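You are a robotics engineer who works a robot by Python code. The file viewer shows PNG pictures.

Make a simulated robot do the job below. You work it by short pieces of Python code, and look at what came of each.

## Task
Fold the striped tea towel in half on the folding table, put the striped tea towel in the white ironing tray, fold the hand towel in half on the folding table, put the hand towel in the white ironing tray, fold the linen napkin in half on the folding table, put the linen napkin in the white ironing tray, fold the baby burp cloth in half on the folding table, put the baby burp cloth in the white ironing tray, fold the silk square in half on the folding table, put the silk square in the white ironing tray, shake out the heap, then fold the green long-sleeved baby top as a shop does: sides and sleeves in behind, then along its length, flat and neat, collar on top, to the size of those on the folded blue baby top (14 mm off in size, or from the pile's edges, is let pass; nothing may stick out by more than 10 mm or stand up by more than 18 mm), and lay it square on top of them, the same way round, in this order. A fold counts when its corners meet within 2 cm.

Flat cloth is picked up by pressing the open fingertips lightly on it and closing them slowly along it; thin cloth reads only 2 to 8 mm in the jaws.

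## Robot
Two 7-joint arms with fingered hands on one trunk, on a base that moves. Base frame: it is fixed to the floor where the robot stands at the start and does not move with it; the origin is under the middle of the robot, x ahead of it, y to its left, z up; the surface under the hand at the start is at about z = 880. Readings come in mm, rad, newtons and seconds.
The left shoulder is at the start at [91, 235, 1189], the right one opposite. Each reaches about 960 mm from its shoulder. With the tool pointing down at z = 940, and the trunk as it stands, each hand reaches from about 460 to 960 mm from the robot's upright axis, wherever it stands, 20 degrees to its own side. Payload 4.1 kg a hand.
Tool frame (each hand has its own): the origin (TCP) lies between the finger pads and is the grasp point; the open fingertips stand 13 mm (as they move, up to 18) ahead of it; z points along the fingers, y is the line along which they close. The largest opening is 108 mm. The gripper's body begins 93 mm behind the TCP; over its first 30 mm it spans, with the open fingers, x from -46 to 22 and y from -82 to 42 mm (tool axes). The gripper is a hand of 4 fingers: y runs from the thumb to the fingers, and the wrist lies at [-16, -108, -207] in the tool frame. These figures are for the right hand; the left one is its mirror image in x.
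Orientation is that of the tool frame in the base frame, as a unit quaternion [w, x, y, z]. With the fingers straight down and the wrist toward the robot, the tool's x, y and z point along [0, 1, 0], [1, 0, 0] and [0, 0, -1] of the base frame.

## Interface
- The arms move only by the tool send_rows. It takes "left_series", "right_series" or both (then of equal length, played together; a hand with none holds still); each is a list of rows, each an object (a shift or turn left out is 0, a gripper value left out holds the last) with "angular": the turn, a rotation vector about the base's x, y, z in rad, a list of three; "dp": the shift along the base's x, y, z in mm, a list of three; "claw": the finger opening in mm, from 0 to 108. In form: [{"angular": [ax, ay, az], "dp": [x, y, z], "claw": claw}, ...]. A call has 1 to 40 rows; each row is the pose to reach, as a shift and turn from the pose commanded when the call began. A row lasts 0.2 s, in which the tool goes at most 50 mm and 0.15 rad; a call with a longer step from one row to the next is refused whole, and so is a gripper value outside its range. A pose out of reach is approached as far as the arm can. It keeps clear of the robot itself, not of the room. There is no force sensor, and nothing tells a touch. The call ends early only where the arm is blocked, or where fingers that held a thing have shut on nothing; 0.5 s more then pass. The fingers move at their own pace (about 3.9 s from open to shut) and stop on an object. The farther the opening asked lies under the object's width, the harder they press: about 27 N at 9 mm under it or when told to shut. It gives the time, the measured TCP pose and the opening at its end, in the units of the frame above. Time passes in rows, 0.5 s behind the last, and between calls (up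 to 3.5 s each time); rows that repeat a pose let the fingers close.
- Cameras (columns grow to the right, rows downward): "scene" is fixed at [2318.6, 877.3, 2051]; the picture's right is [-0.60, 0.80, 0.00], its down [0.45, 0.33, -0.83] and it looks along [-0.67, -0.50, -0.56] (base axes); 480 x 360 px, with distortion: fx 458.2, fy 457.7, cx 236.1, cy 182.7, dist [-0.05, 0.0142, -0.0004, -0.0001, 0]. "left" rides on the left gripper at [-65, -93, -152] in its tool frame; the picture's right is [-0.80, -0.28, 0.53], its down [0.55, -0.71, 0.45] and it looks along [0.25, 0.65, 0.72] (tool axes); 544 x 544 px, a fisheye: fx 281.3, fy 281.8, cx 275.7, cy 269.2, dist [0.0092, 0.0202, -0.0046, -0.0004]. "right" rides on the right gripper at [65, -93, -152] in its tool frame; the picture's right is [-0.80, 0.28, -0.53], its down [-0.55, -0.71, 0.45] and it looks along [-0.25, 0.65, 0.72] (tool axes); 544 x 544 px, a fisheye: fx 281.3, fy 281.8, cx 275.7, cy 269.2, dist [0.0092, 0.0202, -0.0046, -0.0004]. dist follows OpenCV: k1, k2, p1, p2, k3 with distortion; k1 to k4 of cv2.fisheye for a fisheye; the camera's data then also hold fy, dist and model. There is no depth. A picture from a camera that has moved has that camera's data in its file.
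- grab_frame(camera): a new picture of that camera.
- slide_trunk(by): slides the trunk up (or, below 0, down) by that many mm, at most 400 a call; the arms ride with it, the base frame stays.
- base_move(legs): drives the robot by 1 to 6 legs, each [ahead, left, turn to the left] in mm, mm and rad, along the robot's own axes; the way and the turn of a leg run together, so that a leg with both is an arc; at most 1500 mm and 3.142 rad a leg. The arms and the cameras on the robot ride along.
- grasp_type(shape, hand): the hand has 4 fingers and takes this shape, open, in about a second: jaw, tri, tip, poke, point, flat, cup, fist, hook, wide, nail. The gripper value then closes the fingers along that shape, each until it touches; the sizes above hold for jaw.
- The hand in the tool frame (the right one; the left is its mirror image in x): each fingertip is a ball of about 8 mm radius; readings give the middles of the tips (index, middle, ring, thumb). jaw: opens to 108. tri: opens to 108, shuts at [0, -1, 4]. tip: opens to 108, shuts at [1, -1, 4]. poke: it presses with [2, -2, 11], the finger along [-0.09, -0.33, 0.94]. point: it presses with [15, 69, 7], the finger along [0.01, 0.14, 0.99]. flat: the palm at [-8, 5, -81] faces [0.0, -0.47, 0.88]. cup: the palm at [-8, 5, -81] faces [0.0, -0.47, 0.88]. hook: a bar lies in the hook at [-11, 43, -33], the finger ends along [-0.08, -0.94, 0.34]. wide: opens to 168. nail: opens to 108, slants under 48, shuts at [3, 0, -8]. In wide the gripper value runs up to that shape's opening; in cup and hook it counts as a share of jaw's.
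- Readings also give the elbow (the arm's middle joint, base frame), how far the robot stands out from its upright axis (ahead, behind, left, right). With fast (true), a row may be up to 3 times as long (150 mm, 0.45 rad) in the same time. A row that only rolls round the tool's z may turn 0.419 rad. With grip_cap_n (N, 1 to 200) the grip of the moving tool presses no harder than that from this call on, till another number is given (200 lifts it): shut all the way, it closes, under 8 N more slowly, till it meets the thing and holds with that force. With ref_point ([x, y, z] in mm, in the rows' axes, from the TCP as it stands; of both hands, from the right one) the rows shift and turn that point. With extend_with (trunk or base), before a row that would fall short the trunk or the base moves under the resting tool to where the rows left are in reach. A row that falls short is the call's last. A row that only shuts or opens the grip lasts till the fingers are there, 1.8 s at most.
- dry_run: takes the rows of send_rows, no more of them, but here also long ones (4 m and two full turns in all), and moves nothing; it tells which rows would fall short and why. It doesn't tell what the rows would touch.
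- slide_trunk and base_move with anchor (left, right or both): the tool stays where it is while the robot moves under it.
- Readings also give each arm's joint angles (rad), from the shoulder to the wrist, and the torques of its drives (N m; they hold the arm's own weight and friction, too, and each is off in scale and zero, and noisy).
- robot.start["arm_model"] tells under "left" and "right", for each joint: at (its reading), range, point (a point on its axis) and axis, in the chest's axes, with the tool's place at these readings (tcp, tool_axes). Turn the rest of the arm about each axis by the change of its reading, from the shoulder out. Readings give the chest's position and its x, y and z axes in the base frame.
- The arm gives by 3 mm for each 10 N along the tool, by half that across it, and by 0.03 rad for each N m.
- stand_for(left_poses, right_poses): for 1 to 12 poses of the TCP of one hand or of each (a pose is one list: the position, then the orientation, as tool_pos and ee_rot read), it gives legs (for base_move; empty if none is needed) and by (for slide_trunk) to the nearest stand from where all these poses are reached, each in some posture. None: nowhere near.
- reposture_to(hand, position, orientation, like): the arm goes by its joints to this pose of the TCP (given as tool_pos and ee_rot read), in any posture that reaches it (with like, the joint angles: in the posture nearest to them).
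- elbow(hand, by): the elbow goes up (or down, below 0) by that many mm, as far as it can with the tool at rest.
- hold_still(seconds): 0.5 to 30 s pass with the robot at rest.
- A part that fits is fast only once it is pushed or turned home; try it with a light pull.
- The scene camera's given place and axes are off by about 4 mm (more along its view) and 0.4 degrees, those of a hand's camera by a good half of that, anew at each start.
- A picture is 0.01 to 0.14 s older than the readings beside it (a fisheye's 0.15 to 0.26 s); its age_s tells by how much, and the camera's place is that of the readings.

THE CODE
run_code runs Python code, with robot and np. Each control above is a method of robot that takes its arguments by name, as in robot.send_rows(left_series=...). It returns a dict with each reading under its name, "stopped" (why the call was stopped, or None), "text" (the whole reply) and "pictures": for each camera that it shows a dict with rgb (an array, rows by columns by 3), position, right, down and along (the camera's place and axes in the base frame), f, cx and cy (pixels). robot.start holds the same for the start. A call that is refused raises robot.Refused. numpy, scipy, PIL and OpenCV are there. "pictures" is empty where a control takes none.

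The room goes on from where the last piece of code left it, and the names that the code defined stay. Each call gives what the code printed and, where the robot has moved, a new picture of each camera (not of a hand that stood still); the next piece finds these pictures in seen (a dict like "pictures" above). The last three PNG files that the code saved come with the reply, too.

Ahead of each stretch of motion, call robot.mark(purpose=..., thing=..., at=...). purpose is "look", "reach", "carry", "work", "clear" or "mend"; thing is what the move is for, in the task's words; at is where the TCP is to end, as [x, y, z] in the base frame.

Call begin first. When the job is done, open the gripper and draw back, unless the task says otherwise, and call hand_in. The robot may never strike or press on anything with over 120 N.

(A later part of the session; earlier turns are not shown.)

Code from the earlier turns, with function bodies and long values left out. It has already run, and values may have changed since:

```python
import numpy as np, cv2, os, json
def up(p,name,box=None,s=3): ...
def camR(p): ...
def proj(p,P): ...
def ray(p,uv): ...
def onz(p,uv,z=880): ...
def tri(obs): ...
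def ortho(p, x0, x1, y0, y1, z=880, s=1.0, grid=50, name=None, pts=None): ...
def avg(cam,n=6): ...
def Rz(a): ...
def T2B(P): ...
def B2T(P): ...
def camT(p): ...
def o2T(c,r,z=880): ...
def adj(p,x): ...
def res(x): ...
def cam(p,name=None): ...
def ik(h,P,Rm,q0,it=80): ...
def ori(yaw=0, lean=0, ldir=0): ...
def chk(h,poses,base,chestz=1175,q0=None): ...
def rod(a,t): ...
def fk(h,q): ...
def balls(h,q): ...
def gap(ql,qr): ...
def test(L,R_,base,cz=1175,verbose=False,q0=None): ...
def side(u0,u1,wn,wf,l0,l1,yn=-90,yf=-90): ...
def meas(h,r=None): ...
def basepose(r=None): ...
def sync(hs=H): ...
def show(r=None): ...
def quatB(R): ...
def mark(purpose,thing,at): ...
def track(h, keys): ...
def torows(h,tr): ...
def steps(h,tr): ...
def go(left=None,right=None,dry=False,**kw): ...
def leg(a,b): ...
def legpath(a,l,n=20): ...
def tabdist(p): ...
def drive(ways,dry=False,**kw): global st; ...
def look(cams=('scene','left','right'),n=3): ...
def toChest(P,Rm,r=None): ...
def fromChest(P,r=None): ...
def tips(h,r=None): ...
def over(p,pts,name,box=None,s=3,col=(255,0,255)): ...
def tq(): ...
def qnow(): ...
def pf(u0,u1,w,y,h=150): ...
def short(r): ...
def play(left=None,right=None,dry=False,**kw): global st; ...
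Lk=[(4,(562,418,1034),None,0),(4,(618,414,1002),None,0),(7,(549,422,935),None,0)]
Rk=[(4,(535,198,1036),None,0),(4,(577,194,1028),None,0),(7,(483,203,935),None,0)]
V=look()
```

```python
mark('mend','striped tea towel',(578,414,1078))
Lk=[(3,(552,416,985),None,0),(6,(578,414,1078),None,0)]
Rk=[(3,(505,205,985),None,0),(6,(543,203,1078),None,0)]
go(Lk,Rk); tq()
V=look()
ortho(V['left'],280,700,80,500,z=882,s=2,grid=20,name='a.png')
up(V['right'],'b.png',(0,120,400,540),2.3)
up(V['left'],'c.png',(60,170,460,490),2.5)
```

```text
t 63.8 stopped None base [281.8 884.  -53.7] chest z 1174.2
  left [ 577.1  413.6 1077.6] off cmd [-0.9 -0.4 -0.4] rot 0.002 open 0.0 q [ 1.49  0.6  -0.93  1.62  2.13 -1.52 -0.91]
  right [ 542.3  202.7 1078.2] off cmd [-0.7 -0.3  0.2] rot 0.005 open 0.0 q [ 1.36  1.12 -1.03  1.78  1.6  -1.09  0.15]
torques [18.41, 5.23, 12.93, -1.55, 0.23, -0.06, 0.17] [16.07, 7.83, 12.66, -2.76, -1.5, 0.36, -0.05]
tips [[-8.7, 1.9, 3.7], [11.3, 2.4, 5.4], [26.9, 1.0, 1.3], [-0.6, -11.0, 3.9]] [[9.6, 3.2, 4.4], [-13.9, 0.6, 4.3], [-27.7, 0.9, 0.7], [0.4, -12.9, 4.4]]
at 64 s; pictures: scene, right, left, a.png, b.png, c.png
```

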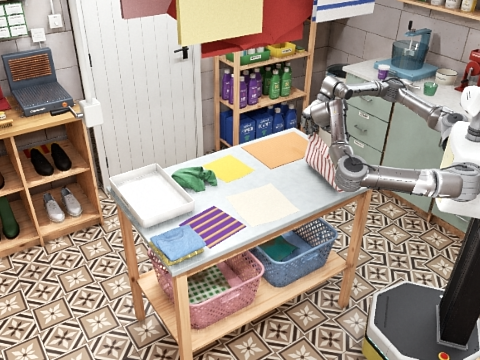

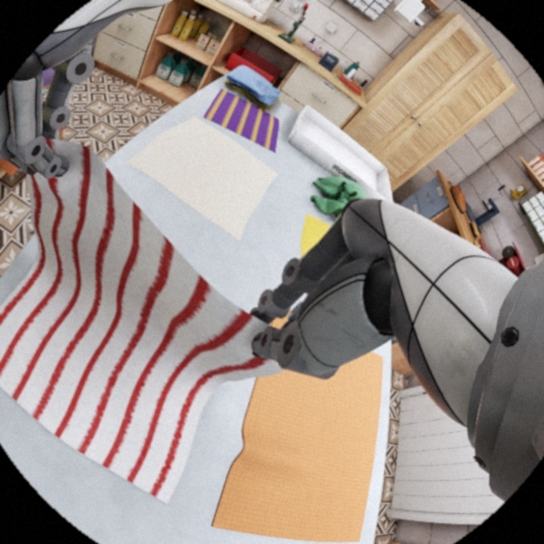

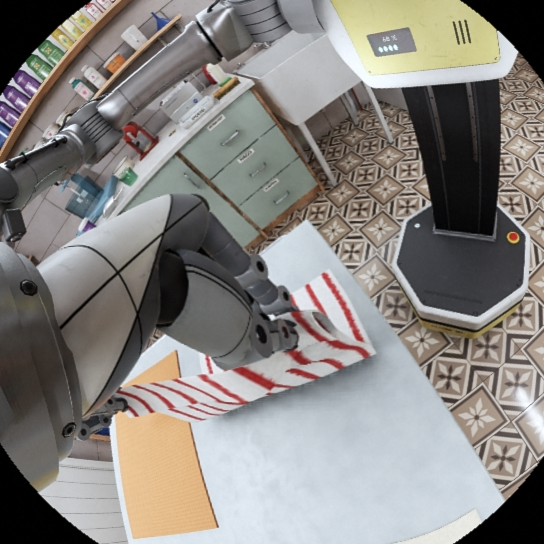

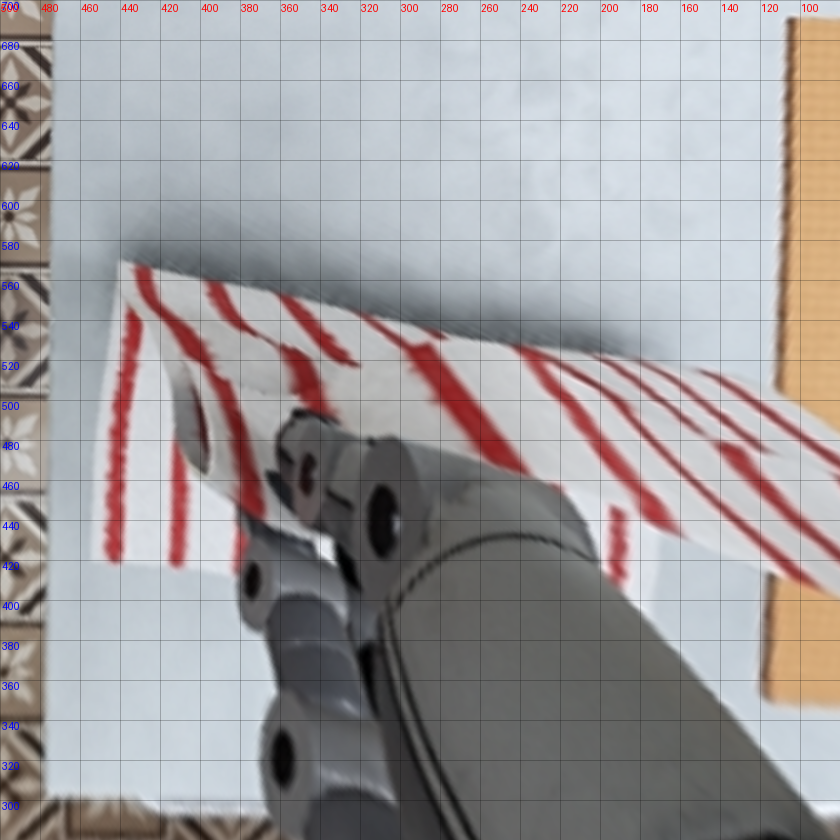

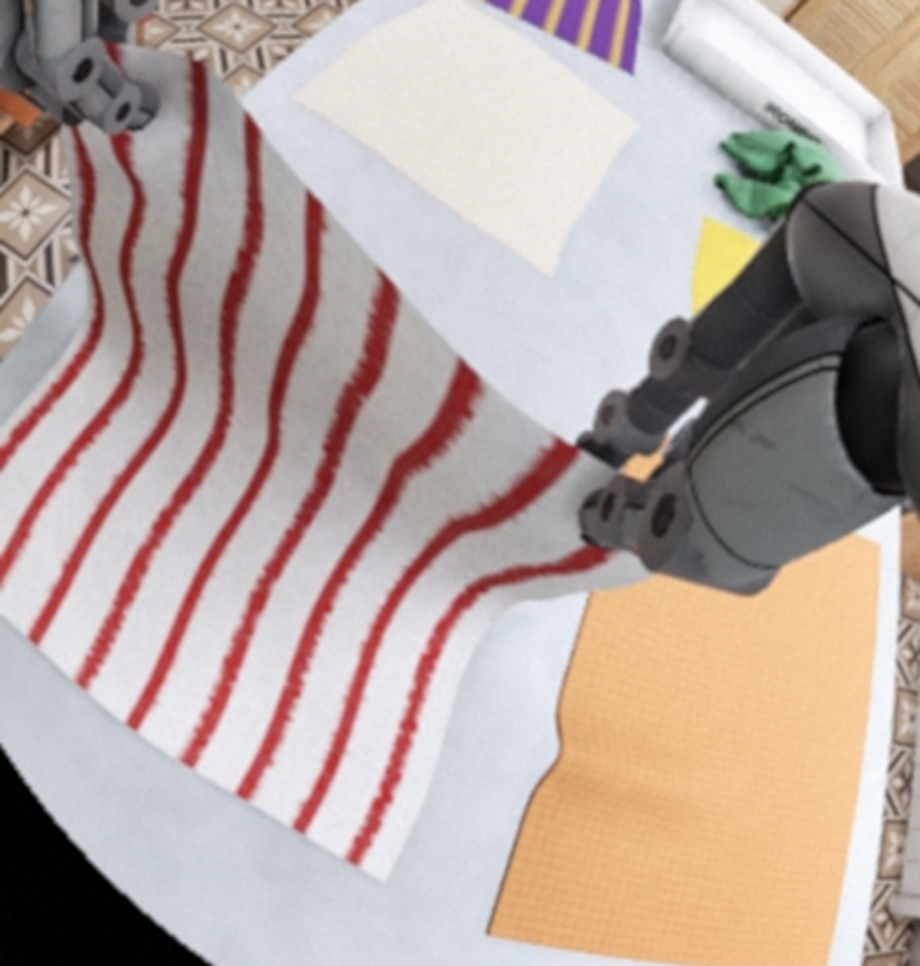

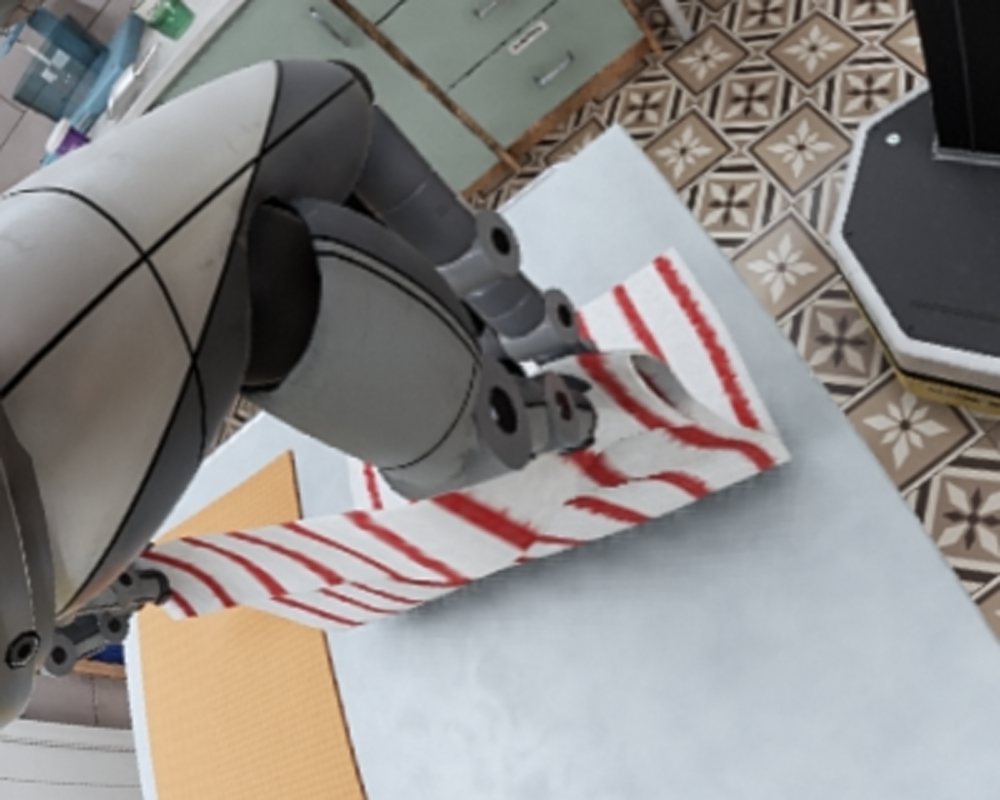

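```python
mark('work','striped tea towel',(538,418,938))
Lk=[(5,(626,411,1030),None,0),(3,(612,412,1008),None,0),(7,(538,418,938),None,0)]
Rk=[(5,(588,201,1033),None,0),(3,(572,202,1008),None,0),(7,(498,208,938),None,0)]
go(Lk,Rk); tq()
V=look()
ortho(V['left'],280,700,80,500,z=882,s=2,grid=20,name='a.png')
up(V['right'],'b.png',(0,120,400,540),2.3)
up(V['left'],'c.png',(60,220,460,540),2.5)
```

```text
t 67.7 stopped None base [281.8 883.9 -53.7] chest z 1175.1
  left [536.3 418.  937.4] off cmd [-1.7 -0.  -0.6] rot 0.005 open 0.0 q [ 1.3   0.51 -1.06  1.72  1.92 -1.35 -0.92]
  right [496.8 208.  938.2] off cmd [-1.2 -0.   0.2] rot 0.004 open 0.0 q [ 1.11  1.17 -1.11  1.91  1.4  -0.87  0.17]
torques [17.02, 4.78, 13.68, 1.58, 0.25, -0.01, 0.1] [15.86, 8.98, 12.85, -0.74, -1.49, 0.36, -0.08]
tips [[-8.7, 1.9, 3.7], [11.3, 2.4, 5.4], [26.9, 1.0, 1.3], [-0.6, -11.0, 3.9]] [[9.6, 3.2, 4.4], [-13.9, 0.6, 4.3], [-27.7, 0.9, 0.7], [0.4, -12.9, 4.4]]
at 68 s; pictures: scene, right, left, a.png, b.png, c.png
```

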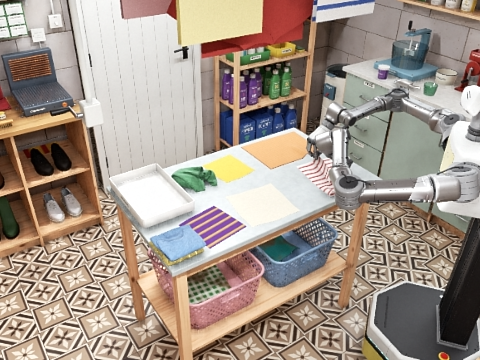

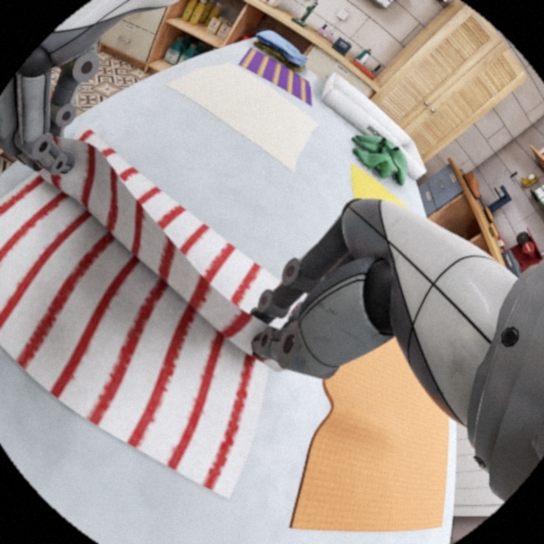

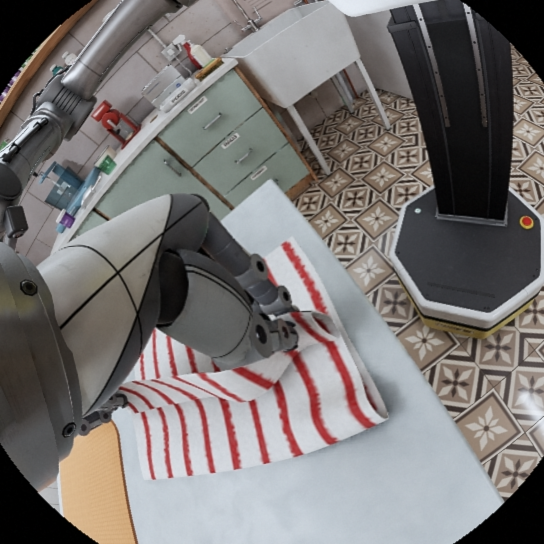

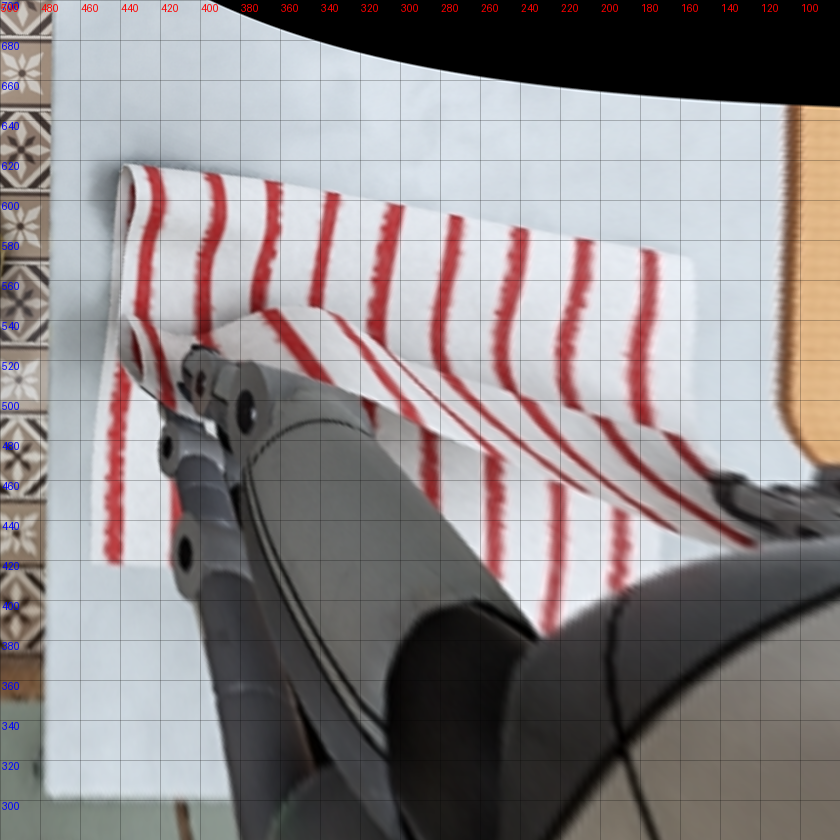

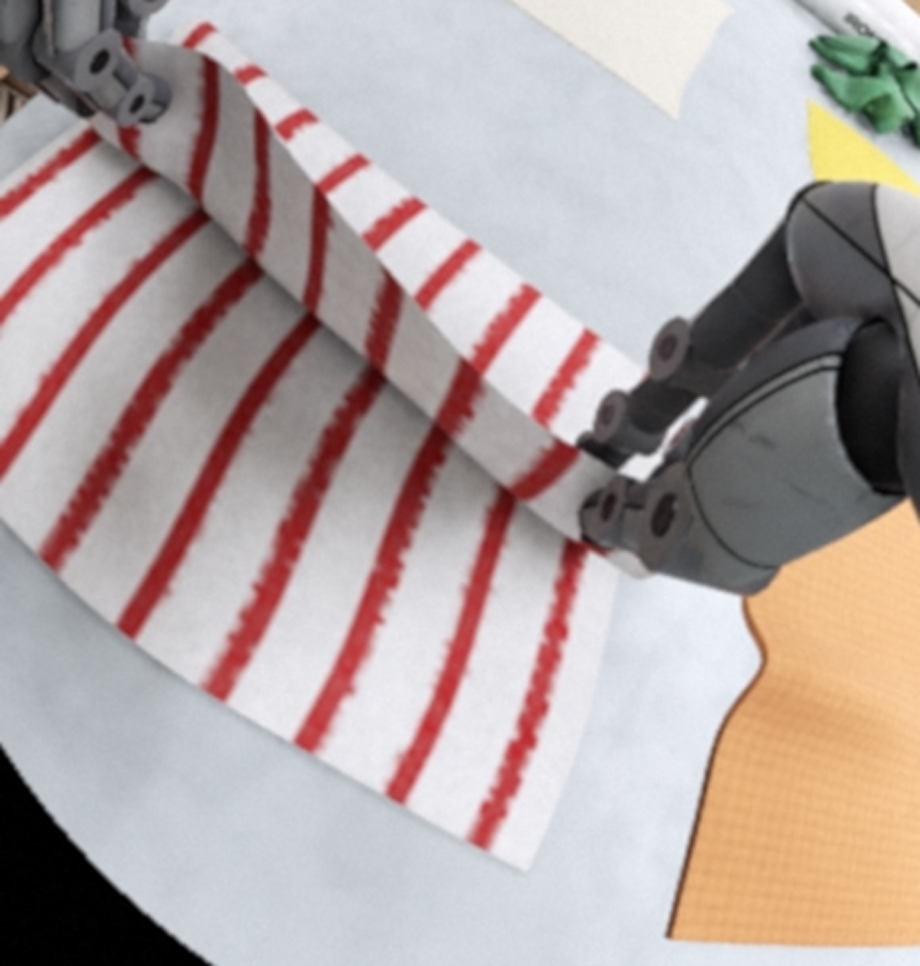

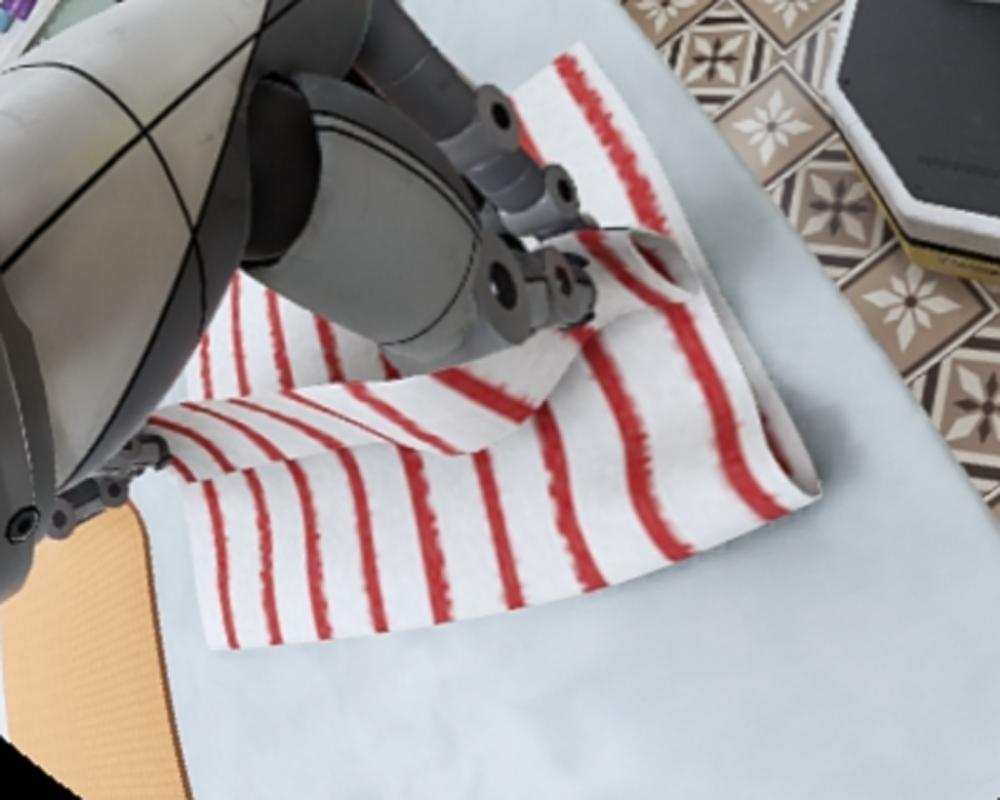

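```python
mark('work','striped tea towel',(490,420,916))
Lk=[(5,(503,420,914),ori(174,28,174),0),(5,(484,421,917),None,40),(2,None,None,40)]
Rk=[(5,(464,209,914),ori(-6,28,174),0),(5,(445,210,917),None,40),(2,None,None,40)]
r=go(Lk,Rk,dry=True)
if 'every row' in r['text']:
    go(Lk,Rk); tq()
    V=look()
    ortho(V['left'],280,700,80,500,z=882,s=2,grid=20,name='a.png')
    up(V['right'],'b.png',(0,120,400,540),2.3)
    up(V['left'],'c.png',(60,220,460,540),2.5)
```

```text
steps {'left': (np.float64(11.1), np.float64(0.098)), 'right': (np.float64(10.9), np.float64(0.098))} rows 12
every row is in reach
left fingertips at the last pose, as now bent (base frame): [[596.0, 254.0, 912.0], [588.0, 236.0, 911.0], [581.0, 222.0, 915.0], [603.0, 242.0, 918.0]]
right fingertips at the last pose, as now bent (base frame): [[497.0, 65.0, 914.0], [485.0, 44.0, 914.0], [478.0, 32.0, 917.0], [480.0, 62.0, 908.0]]
t 72.0 stopped None base [281.8 883.9 -53.7] chest z 1174.4
  left [483.6 421.3 916.7] off cmd [-0.4  0.3 -0.3] rot 0.006 open 37.1 q [ 1.51  0.34 -1.32  1.84  1.58 -1.4  -0.53]
  right [444.9 209.8 917. ] off cmd [-0.1 -0.2  0. ] rot 0.003 open 40.1 q [ 0.71  1.38 -1.    2.05  1.32 -0.19  0.02]
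torques [15.84, 3.92, 13.92, -1.15, -0.82, 0.11, -0.03] [12.05, 10.11, 12.06, 1.48, -1.0, 0.82, 0.17]
tips [[-8.8, 27.3, 4.8], [10.6, 26.9, 4.0], [27.2, 28.3, 0.4], [2.0, -28.3, 3.2]] [[9.0, 27.0, 4.3], [-8.7, 27.5, 4.0], [-28.0, 28.6, 1.2], [-2.0, -27.5, 3.0]]
at 72 s; pictures: scene, right, left, a.png, b.png, c.png
```

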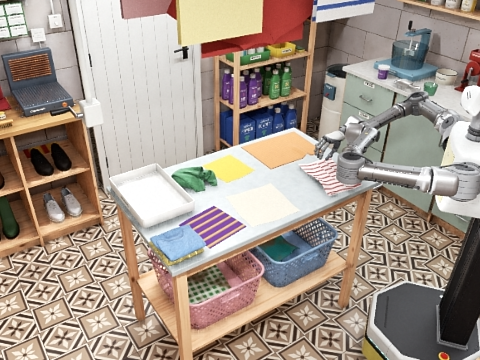

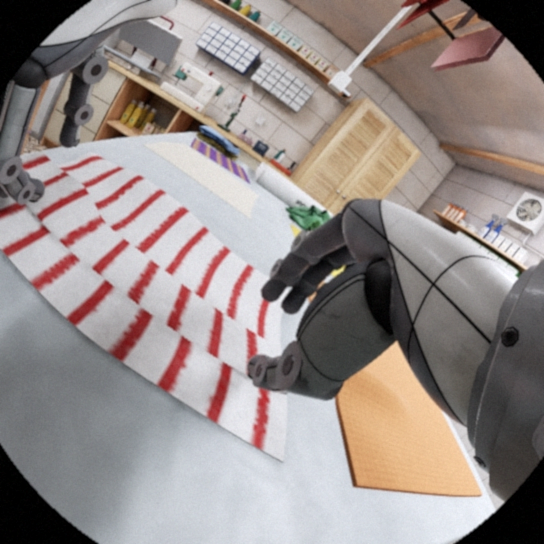

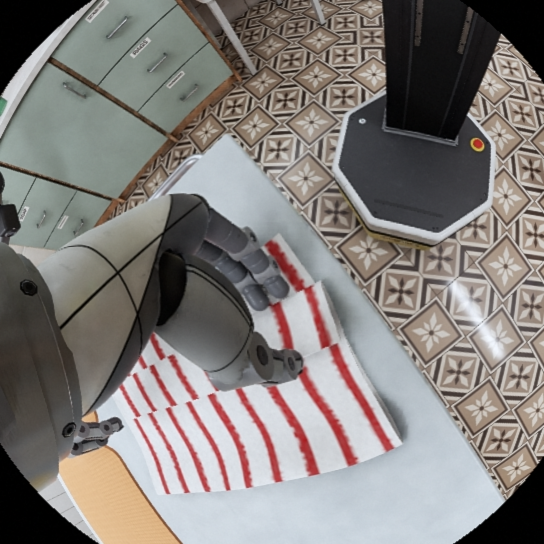

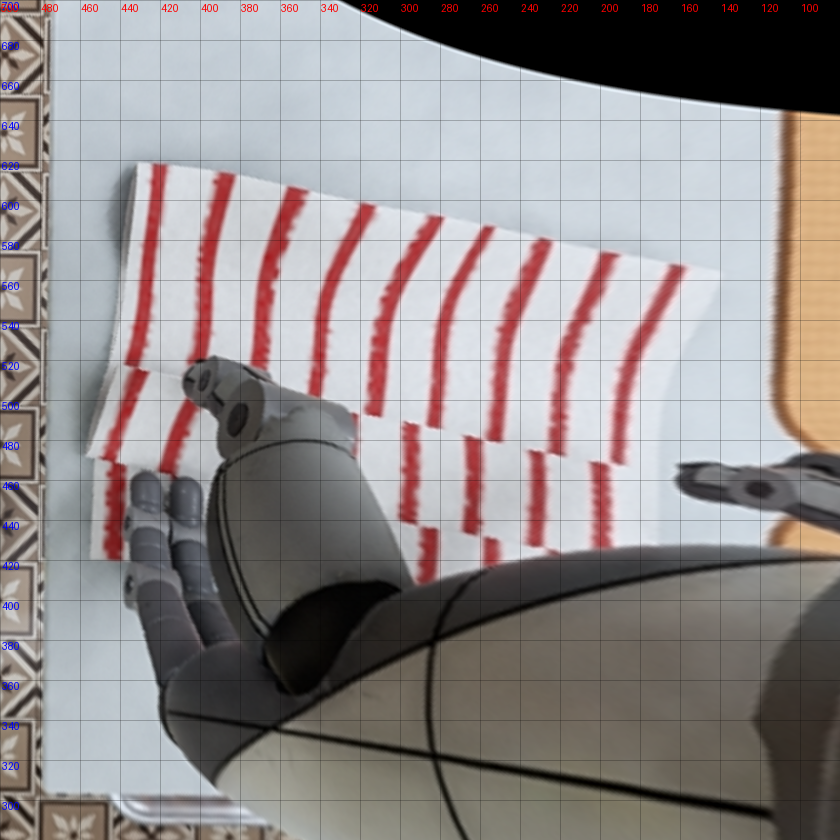

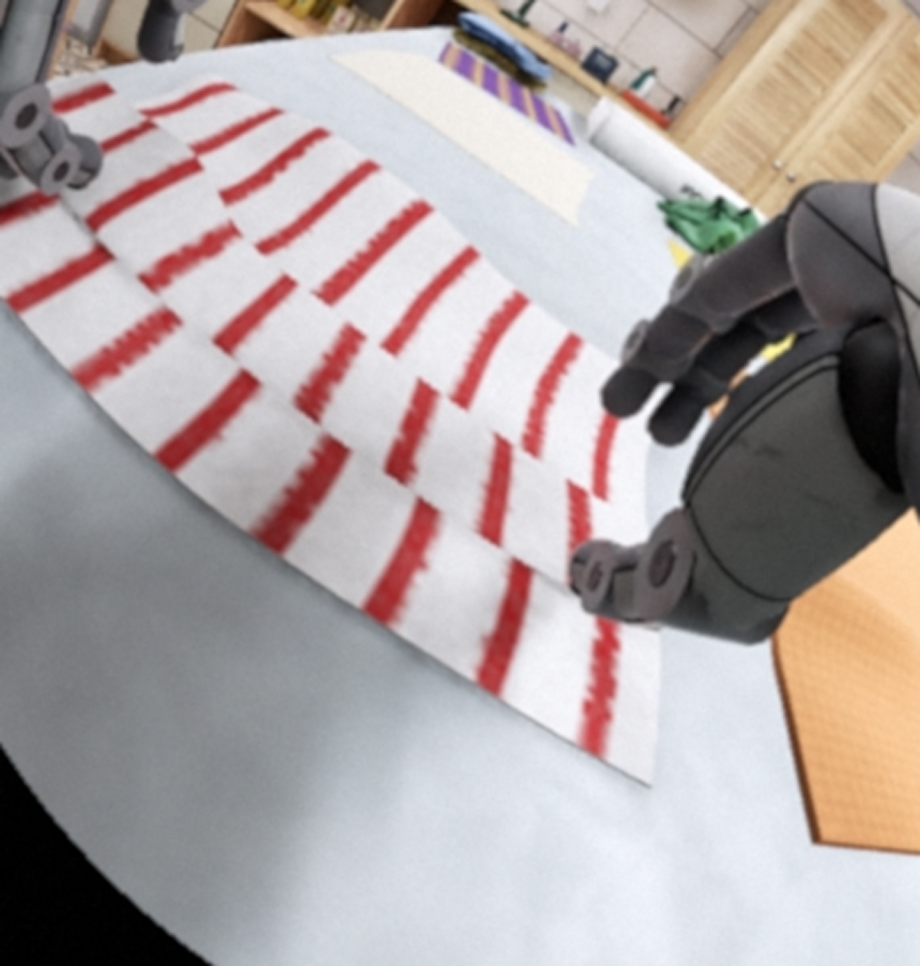

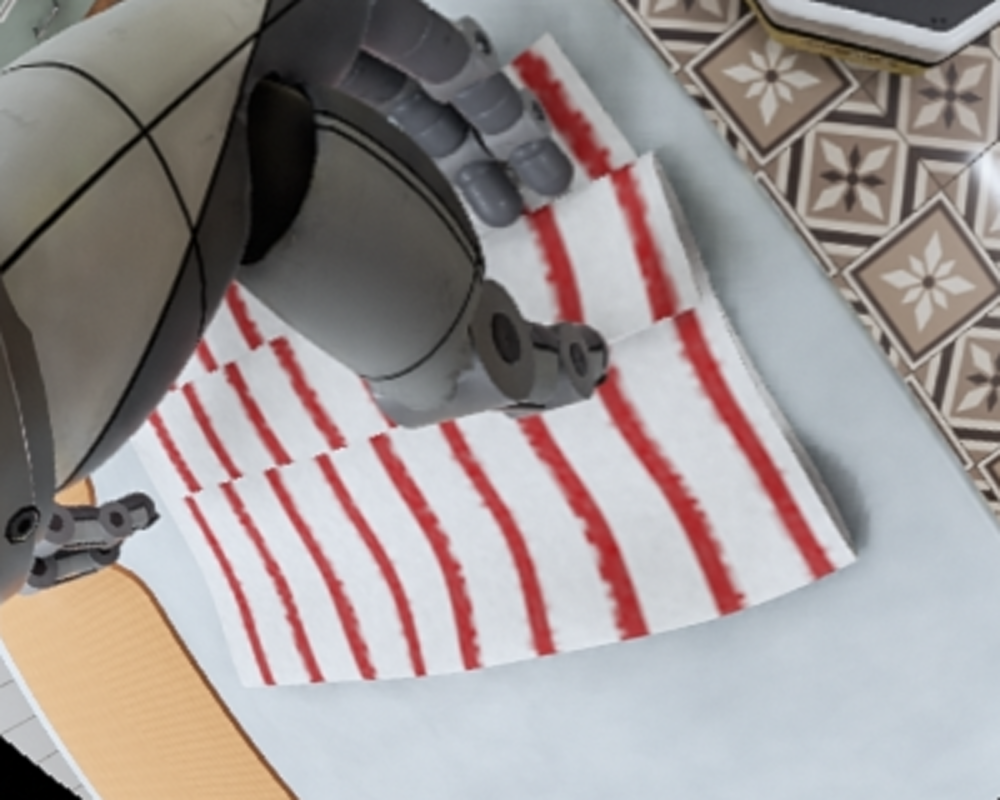

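```python
mark('mend','striped tea towel',(573,414,920))
Lk=[(2,(492,421,932),ori(174,22,174),46),(5,(573,414,925),ori(171,1,-9),52)]
Rk=[(2,(453,210,932),ori(-6,22,174),46),(5,(536,196,925),ori(-9,1.6,171),52)]
go(Lk,Rk); tq()
V=look()
ortho(V['left'],320,700,100,480,z=884,s=2.3,grid=20,name='a.png',pts=list(tips('right'))+list(tips('left')))
ortho(V['right'],320,700,100,480,z=884,s=2.3,grid=20,name='b.png',pts=list(tips('right'))+list(tips('left')))
```

```text
t 74.5 stopped None base [281.8 883.9 -53.7] chest z 1172.9
  left [572.5 414.1 924.9] off cmd [-0.5  0.1 -0.1] rot 0.002 open 50.1 q [ 1.28  0.53 -1.04  1.63  1.96 -1.41 -1.07]
  right [535.8 195.9 925. ] off cmd [-0.2 -0.1  0. ] rot 0.006 open 51.3 q [ 1.13  1.08 -1.14  1.82  1.31 -0.84  0.24]
torques [18.12, 4.13, 13.67, 1.19, 0.04, 0.23, -0.05] [16.36, 7.69, 11.96, -0.11, -1.12, 0.55, 0.04]
tips [[-8.3, 32.8, 4.5], [10.1, 32.9, 5.4], [26.7, 34.3, -0.5], [3.1, -34.7, 2.7]] [[9.2, 33.3, 5.2], [-9.3, 33.1, 3.5], [-28.5, 33.9, 1.2], [-3.4, -34.3, 2.9]]
at 74 s; pictures: scene, right, left, a.png, b.png
```

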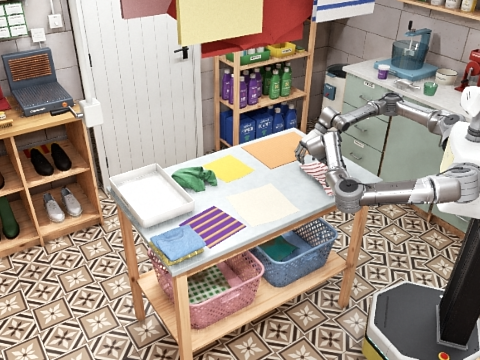

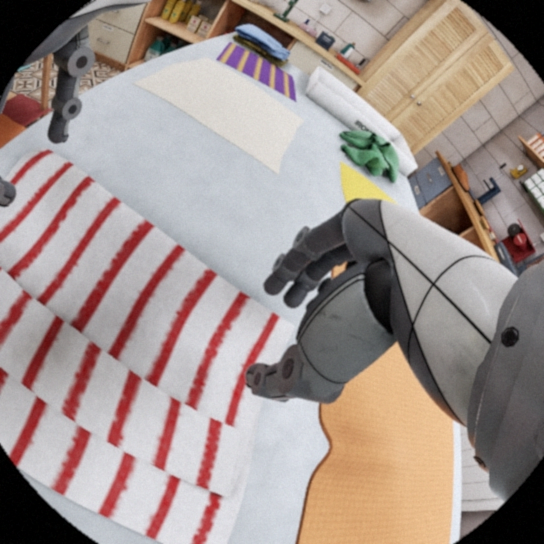

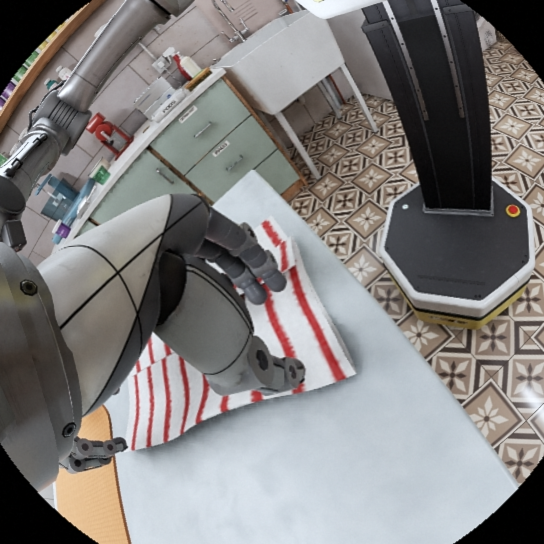

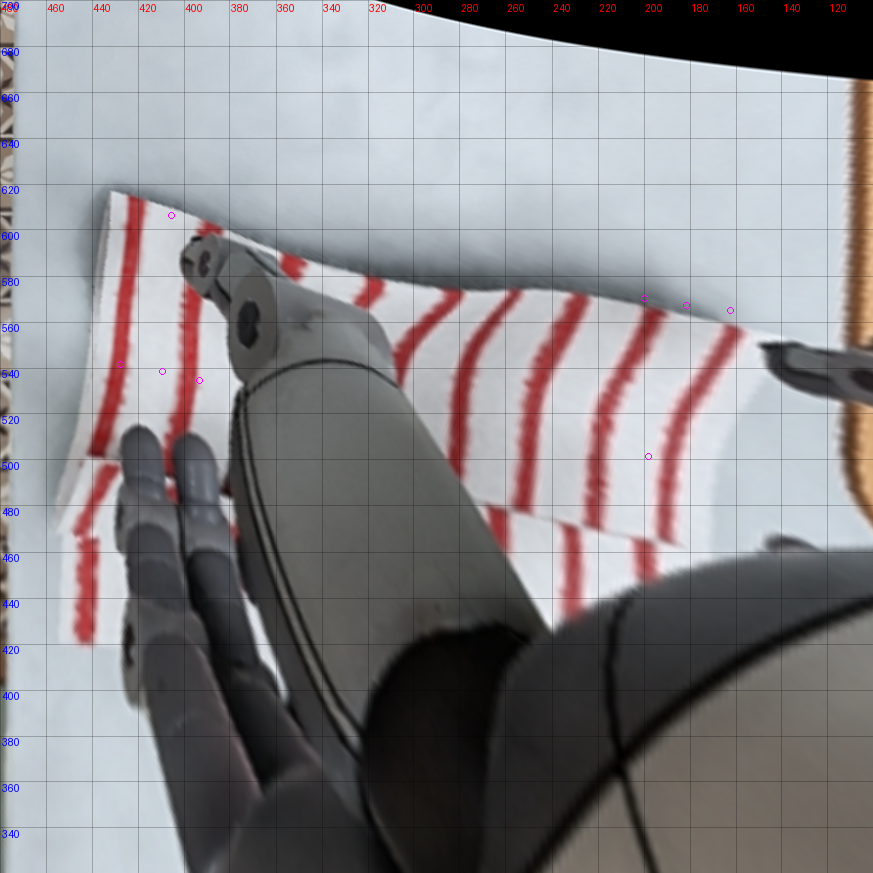

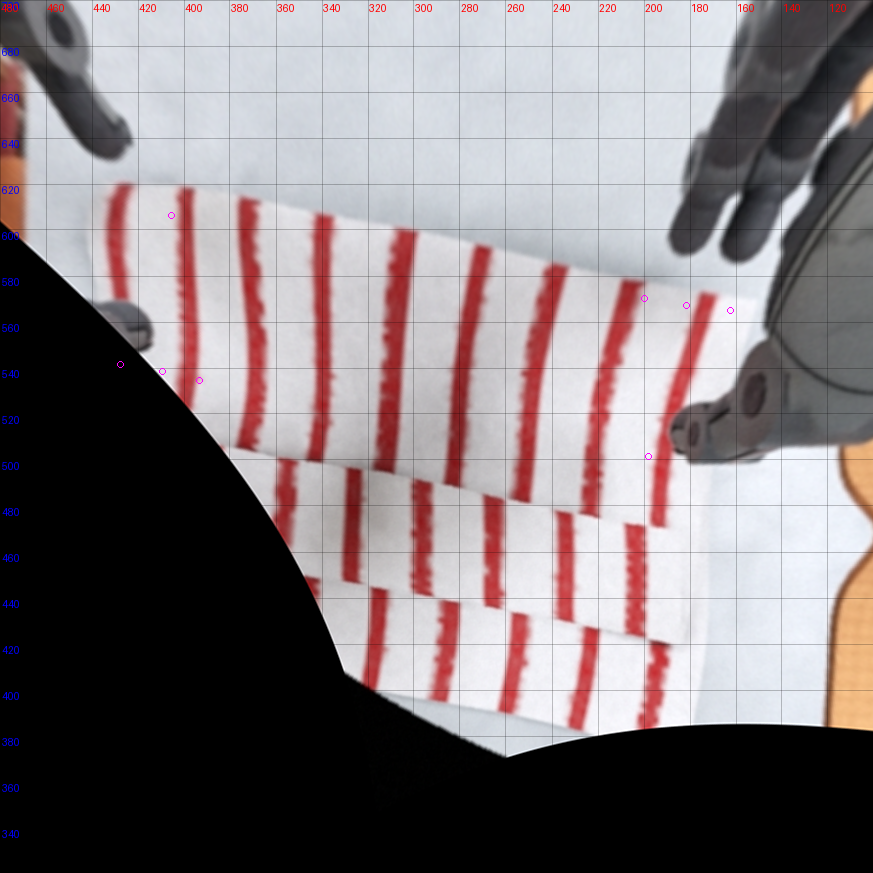

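```python
up(V['left'],'a.png',(220,190,380,400),5); up(V['right'],'b.png',(0,130,330,544),2.5)
Vs=V
```

```text
at 74 s; pictures: a.png, b.png
```

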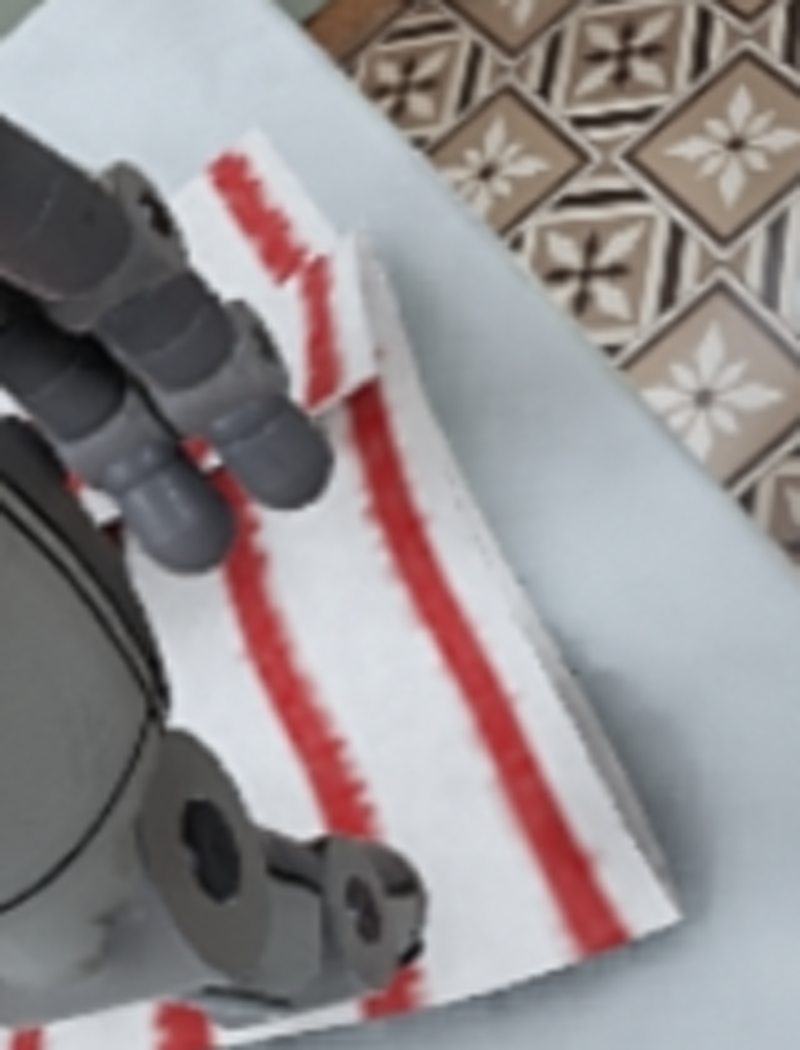

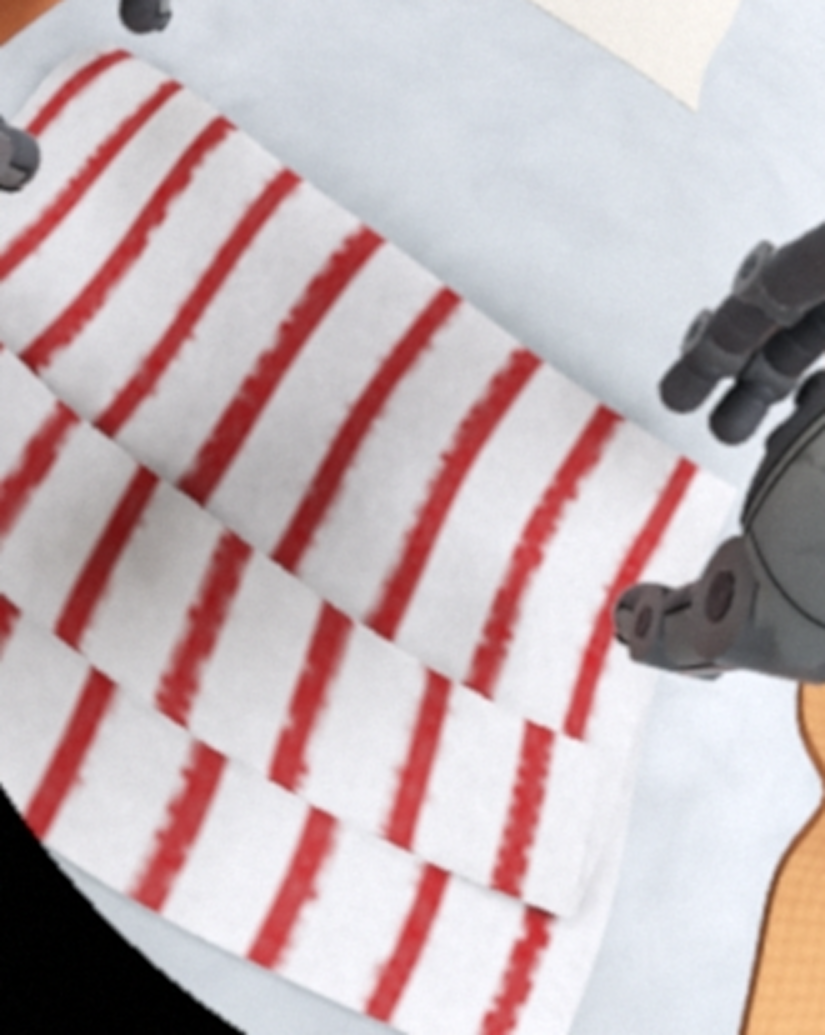

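```python
def pinch(c,yaw,inner,op=52,zc=890.5,tilt=1.3,pre=3,hold=9,shift=None):
    # c: TCP xy when open; inner: direction (deg) of the tip that stays put
    d=np.array([np.cos(np.radians(inner)),np.sin(np.radians(inner))]); s=(op-2)/2 if shift is None else shift
    R=ori(yaw,tilt,yaw+180); e=np.array(c)+d*s
    return [(pre,(*c,zc+10),R,op),(2,(*c,zc),None,op),(1,None,None,op),(1,(*(np.array(c)+d*s*0.06),zc),None,0),(hold,(*e,zc),None,0),(2,None,None,0)]
Lk=pinch((572,414),171,171,zc=892,tilt=1.4,pre=2); Rk=pinch((533,197),-9,171,zc=892,tilt=1.5,pre=2)
go(Lk,Rk); tq()
V=look(('left','right'),1)
up(V['left'],'a.png',(100,200,400,490),3); up(V['right'],'b.png',(0,100,400,500),2.5)
```

```text
t 78.3 stopped None base [281.8 883.9 -53.7] chest z 1174.7
  left [547.2 418.4 894.5] off cmd [-0.1  0.4  2.5] rot 0.002 open 0.0 q [ 1.25  0.49 -1.09  1.65  1.91 -1.36 -1.05]
  right [509.8 201.5 896.4] off cmd [1.5 0.6 4.4] rot 0.001 open 0.0 q [ 1.04  1.12 -1.14  1.86  1.26 -0.79  0.24]
torques [15.44, 3.68, 10.14, 1.51, 0.23, -0.01, -0.04] [12.08, 8.43, 8.65, -0.25, -0.74, -0.11, -0.11]
tips [[-8.4, -3.2, 3.4], [10.0, -1.5, 2.8], [27.1, 0.0, -0.7], [0.4, -17.7, 3.0]] [[9.0, 3.7, 3.3], [-9.4, 7.7, 5.4], [-27.9, 1.3, 1.4], [1.0, -11.2, 3.0]]
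at 78 s; pictures: scene, right, left, a.png, b.png
```

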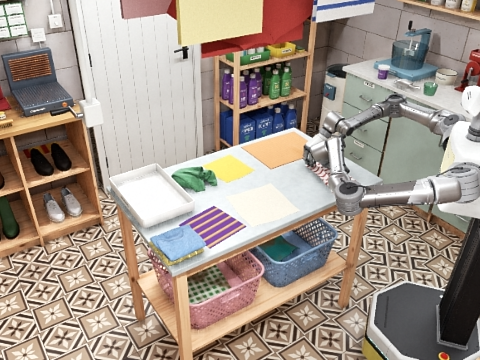

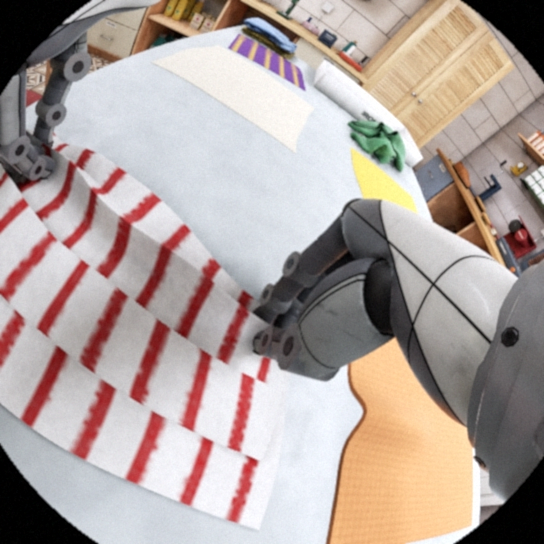

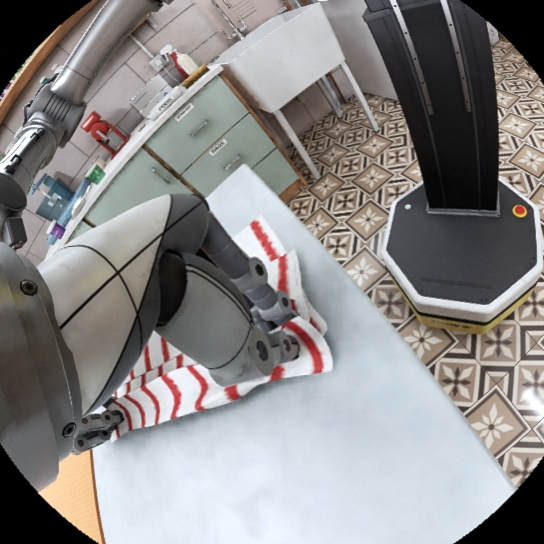

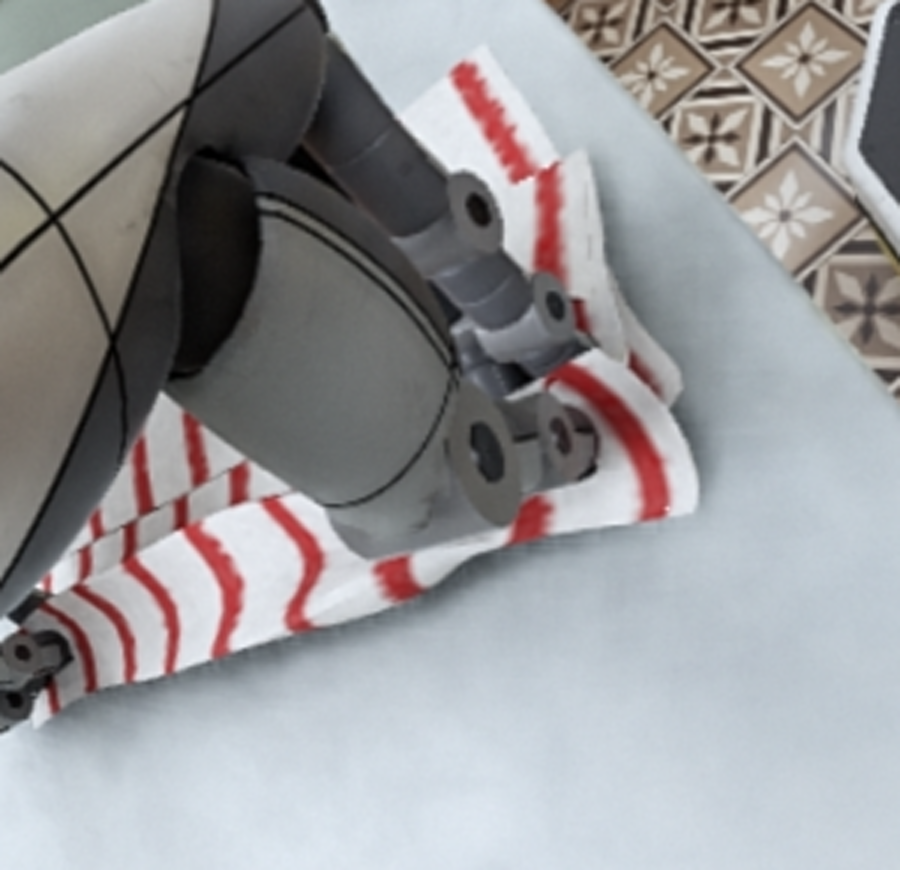

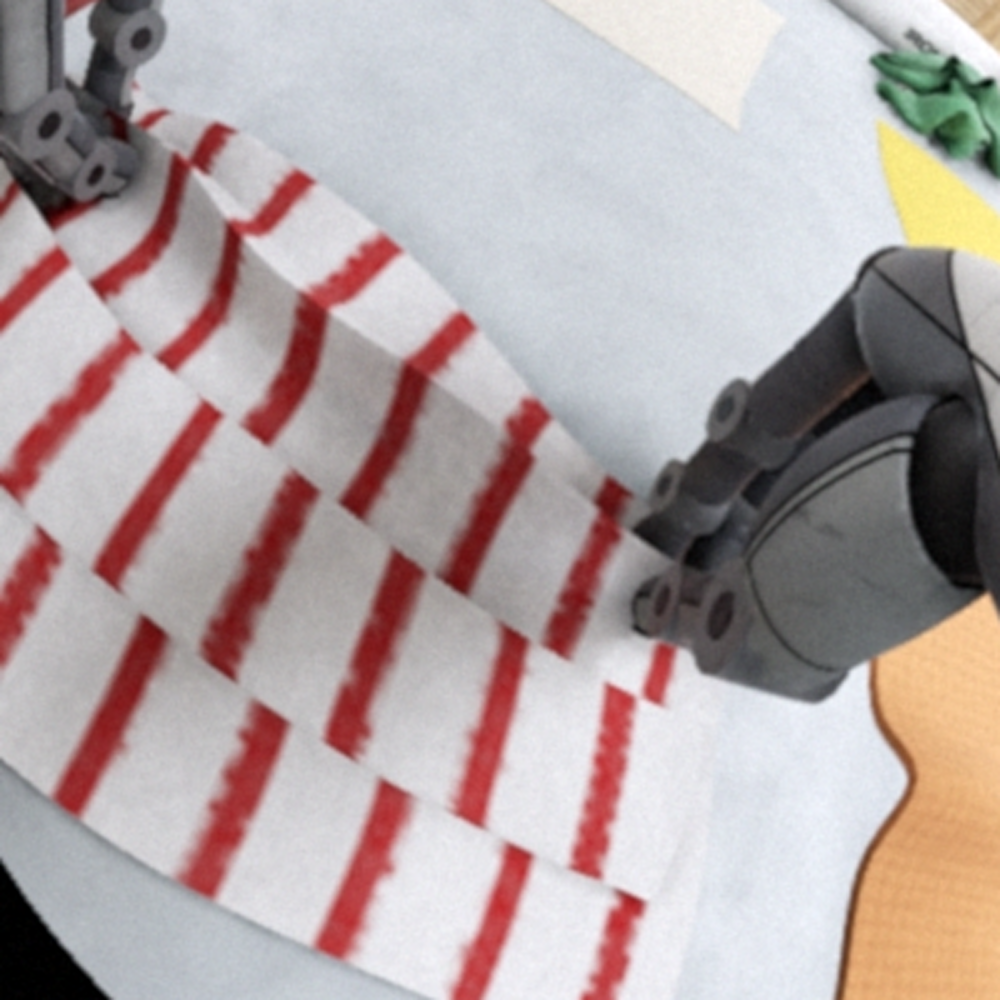

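```python
mark('mend','striped tea towel',(450,412,1120))
Lk=[(3,(540,417,925),ori(172),0),(9,(455,410,1120),ori(177),0),(2,None,None,0)]
Rk=[(3,(503,201,925),ori(-8),0),(9,(445,194,1120),ori(-3),0),(2,None,None,0)]
go(Lk,Rk); tq()
V=look()
up(V['left'],'a.png',(60,170,460,490),2.5); up(V['right'],'b.png',(0,100,400,500),2.5); up(V['scene'],'c.png',(280,100,400,210),8)
```

```text
t 81.8 stopped None base [281.8 883.9 -53.7] chest z 1174.0
  left [ 454.3  409.6 1119.6] off cmd [-0.7 -0.4 -0.4] rot 0.006 open 0.0 q [ 1.6   0.45 -0.91  1.7   2.08 -1.4  -0.63]
  right [ 445.2  193.3 1119.9] off cmd [ 0.2 -0.7 -0.1] rot 0.011 open 0.0 q [ 1.34  1.34 -0.95  1.85  1.82 -1.14 -0.03]
torques [16.54, 5.2, 13.59, -2.25, -0.24, 0.45, -0.04] [14.53, 6.79, 11.53, -2.69, -0.89, 0.51, -0.02]
tips [[-8.0, -2.1, 2.8], [8.5, 0.0, 4.3], [27.1, 0.0, -0.7], [0.3, -17.0, 3.2]] [[9.5, 4.3, 4.5], [-8.7, 7.0, 6.4], [-27.9, 1.3, 1.4], [1.7, -10.9, 2.7]]
at 83 s; pictures: scene, right, left, a.png, b.png, c.png
```

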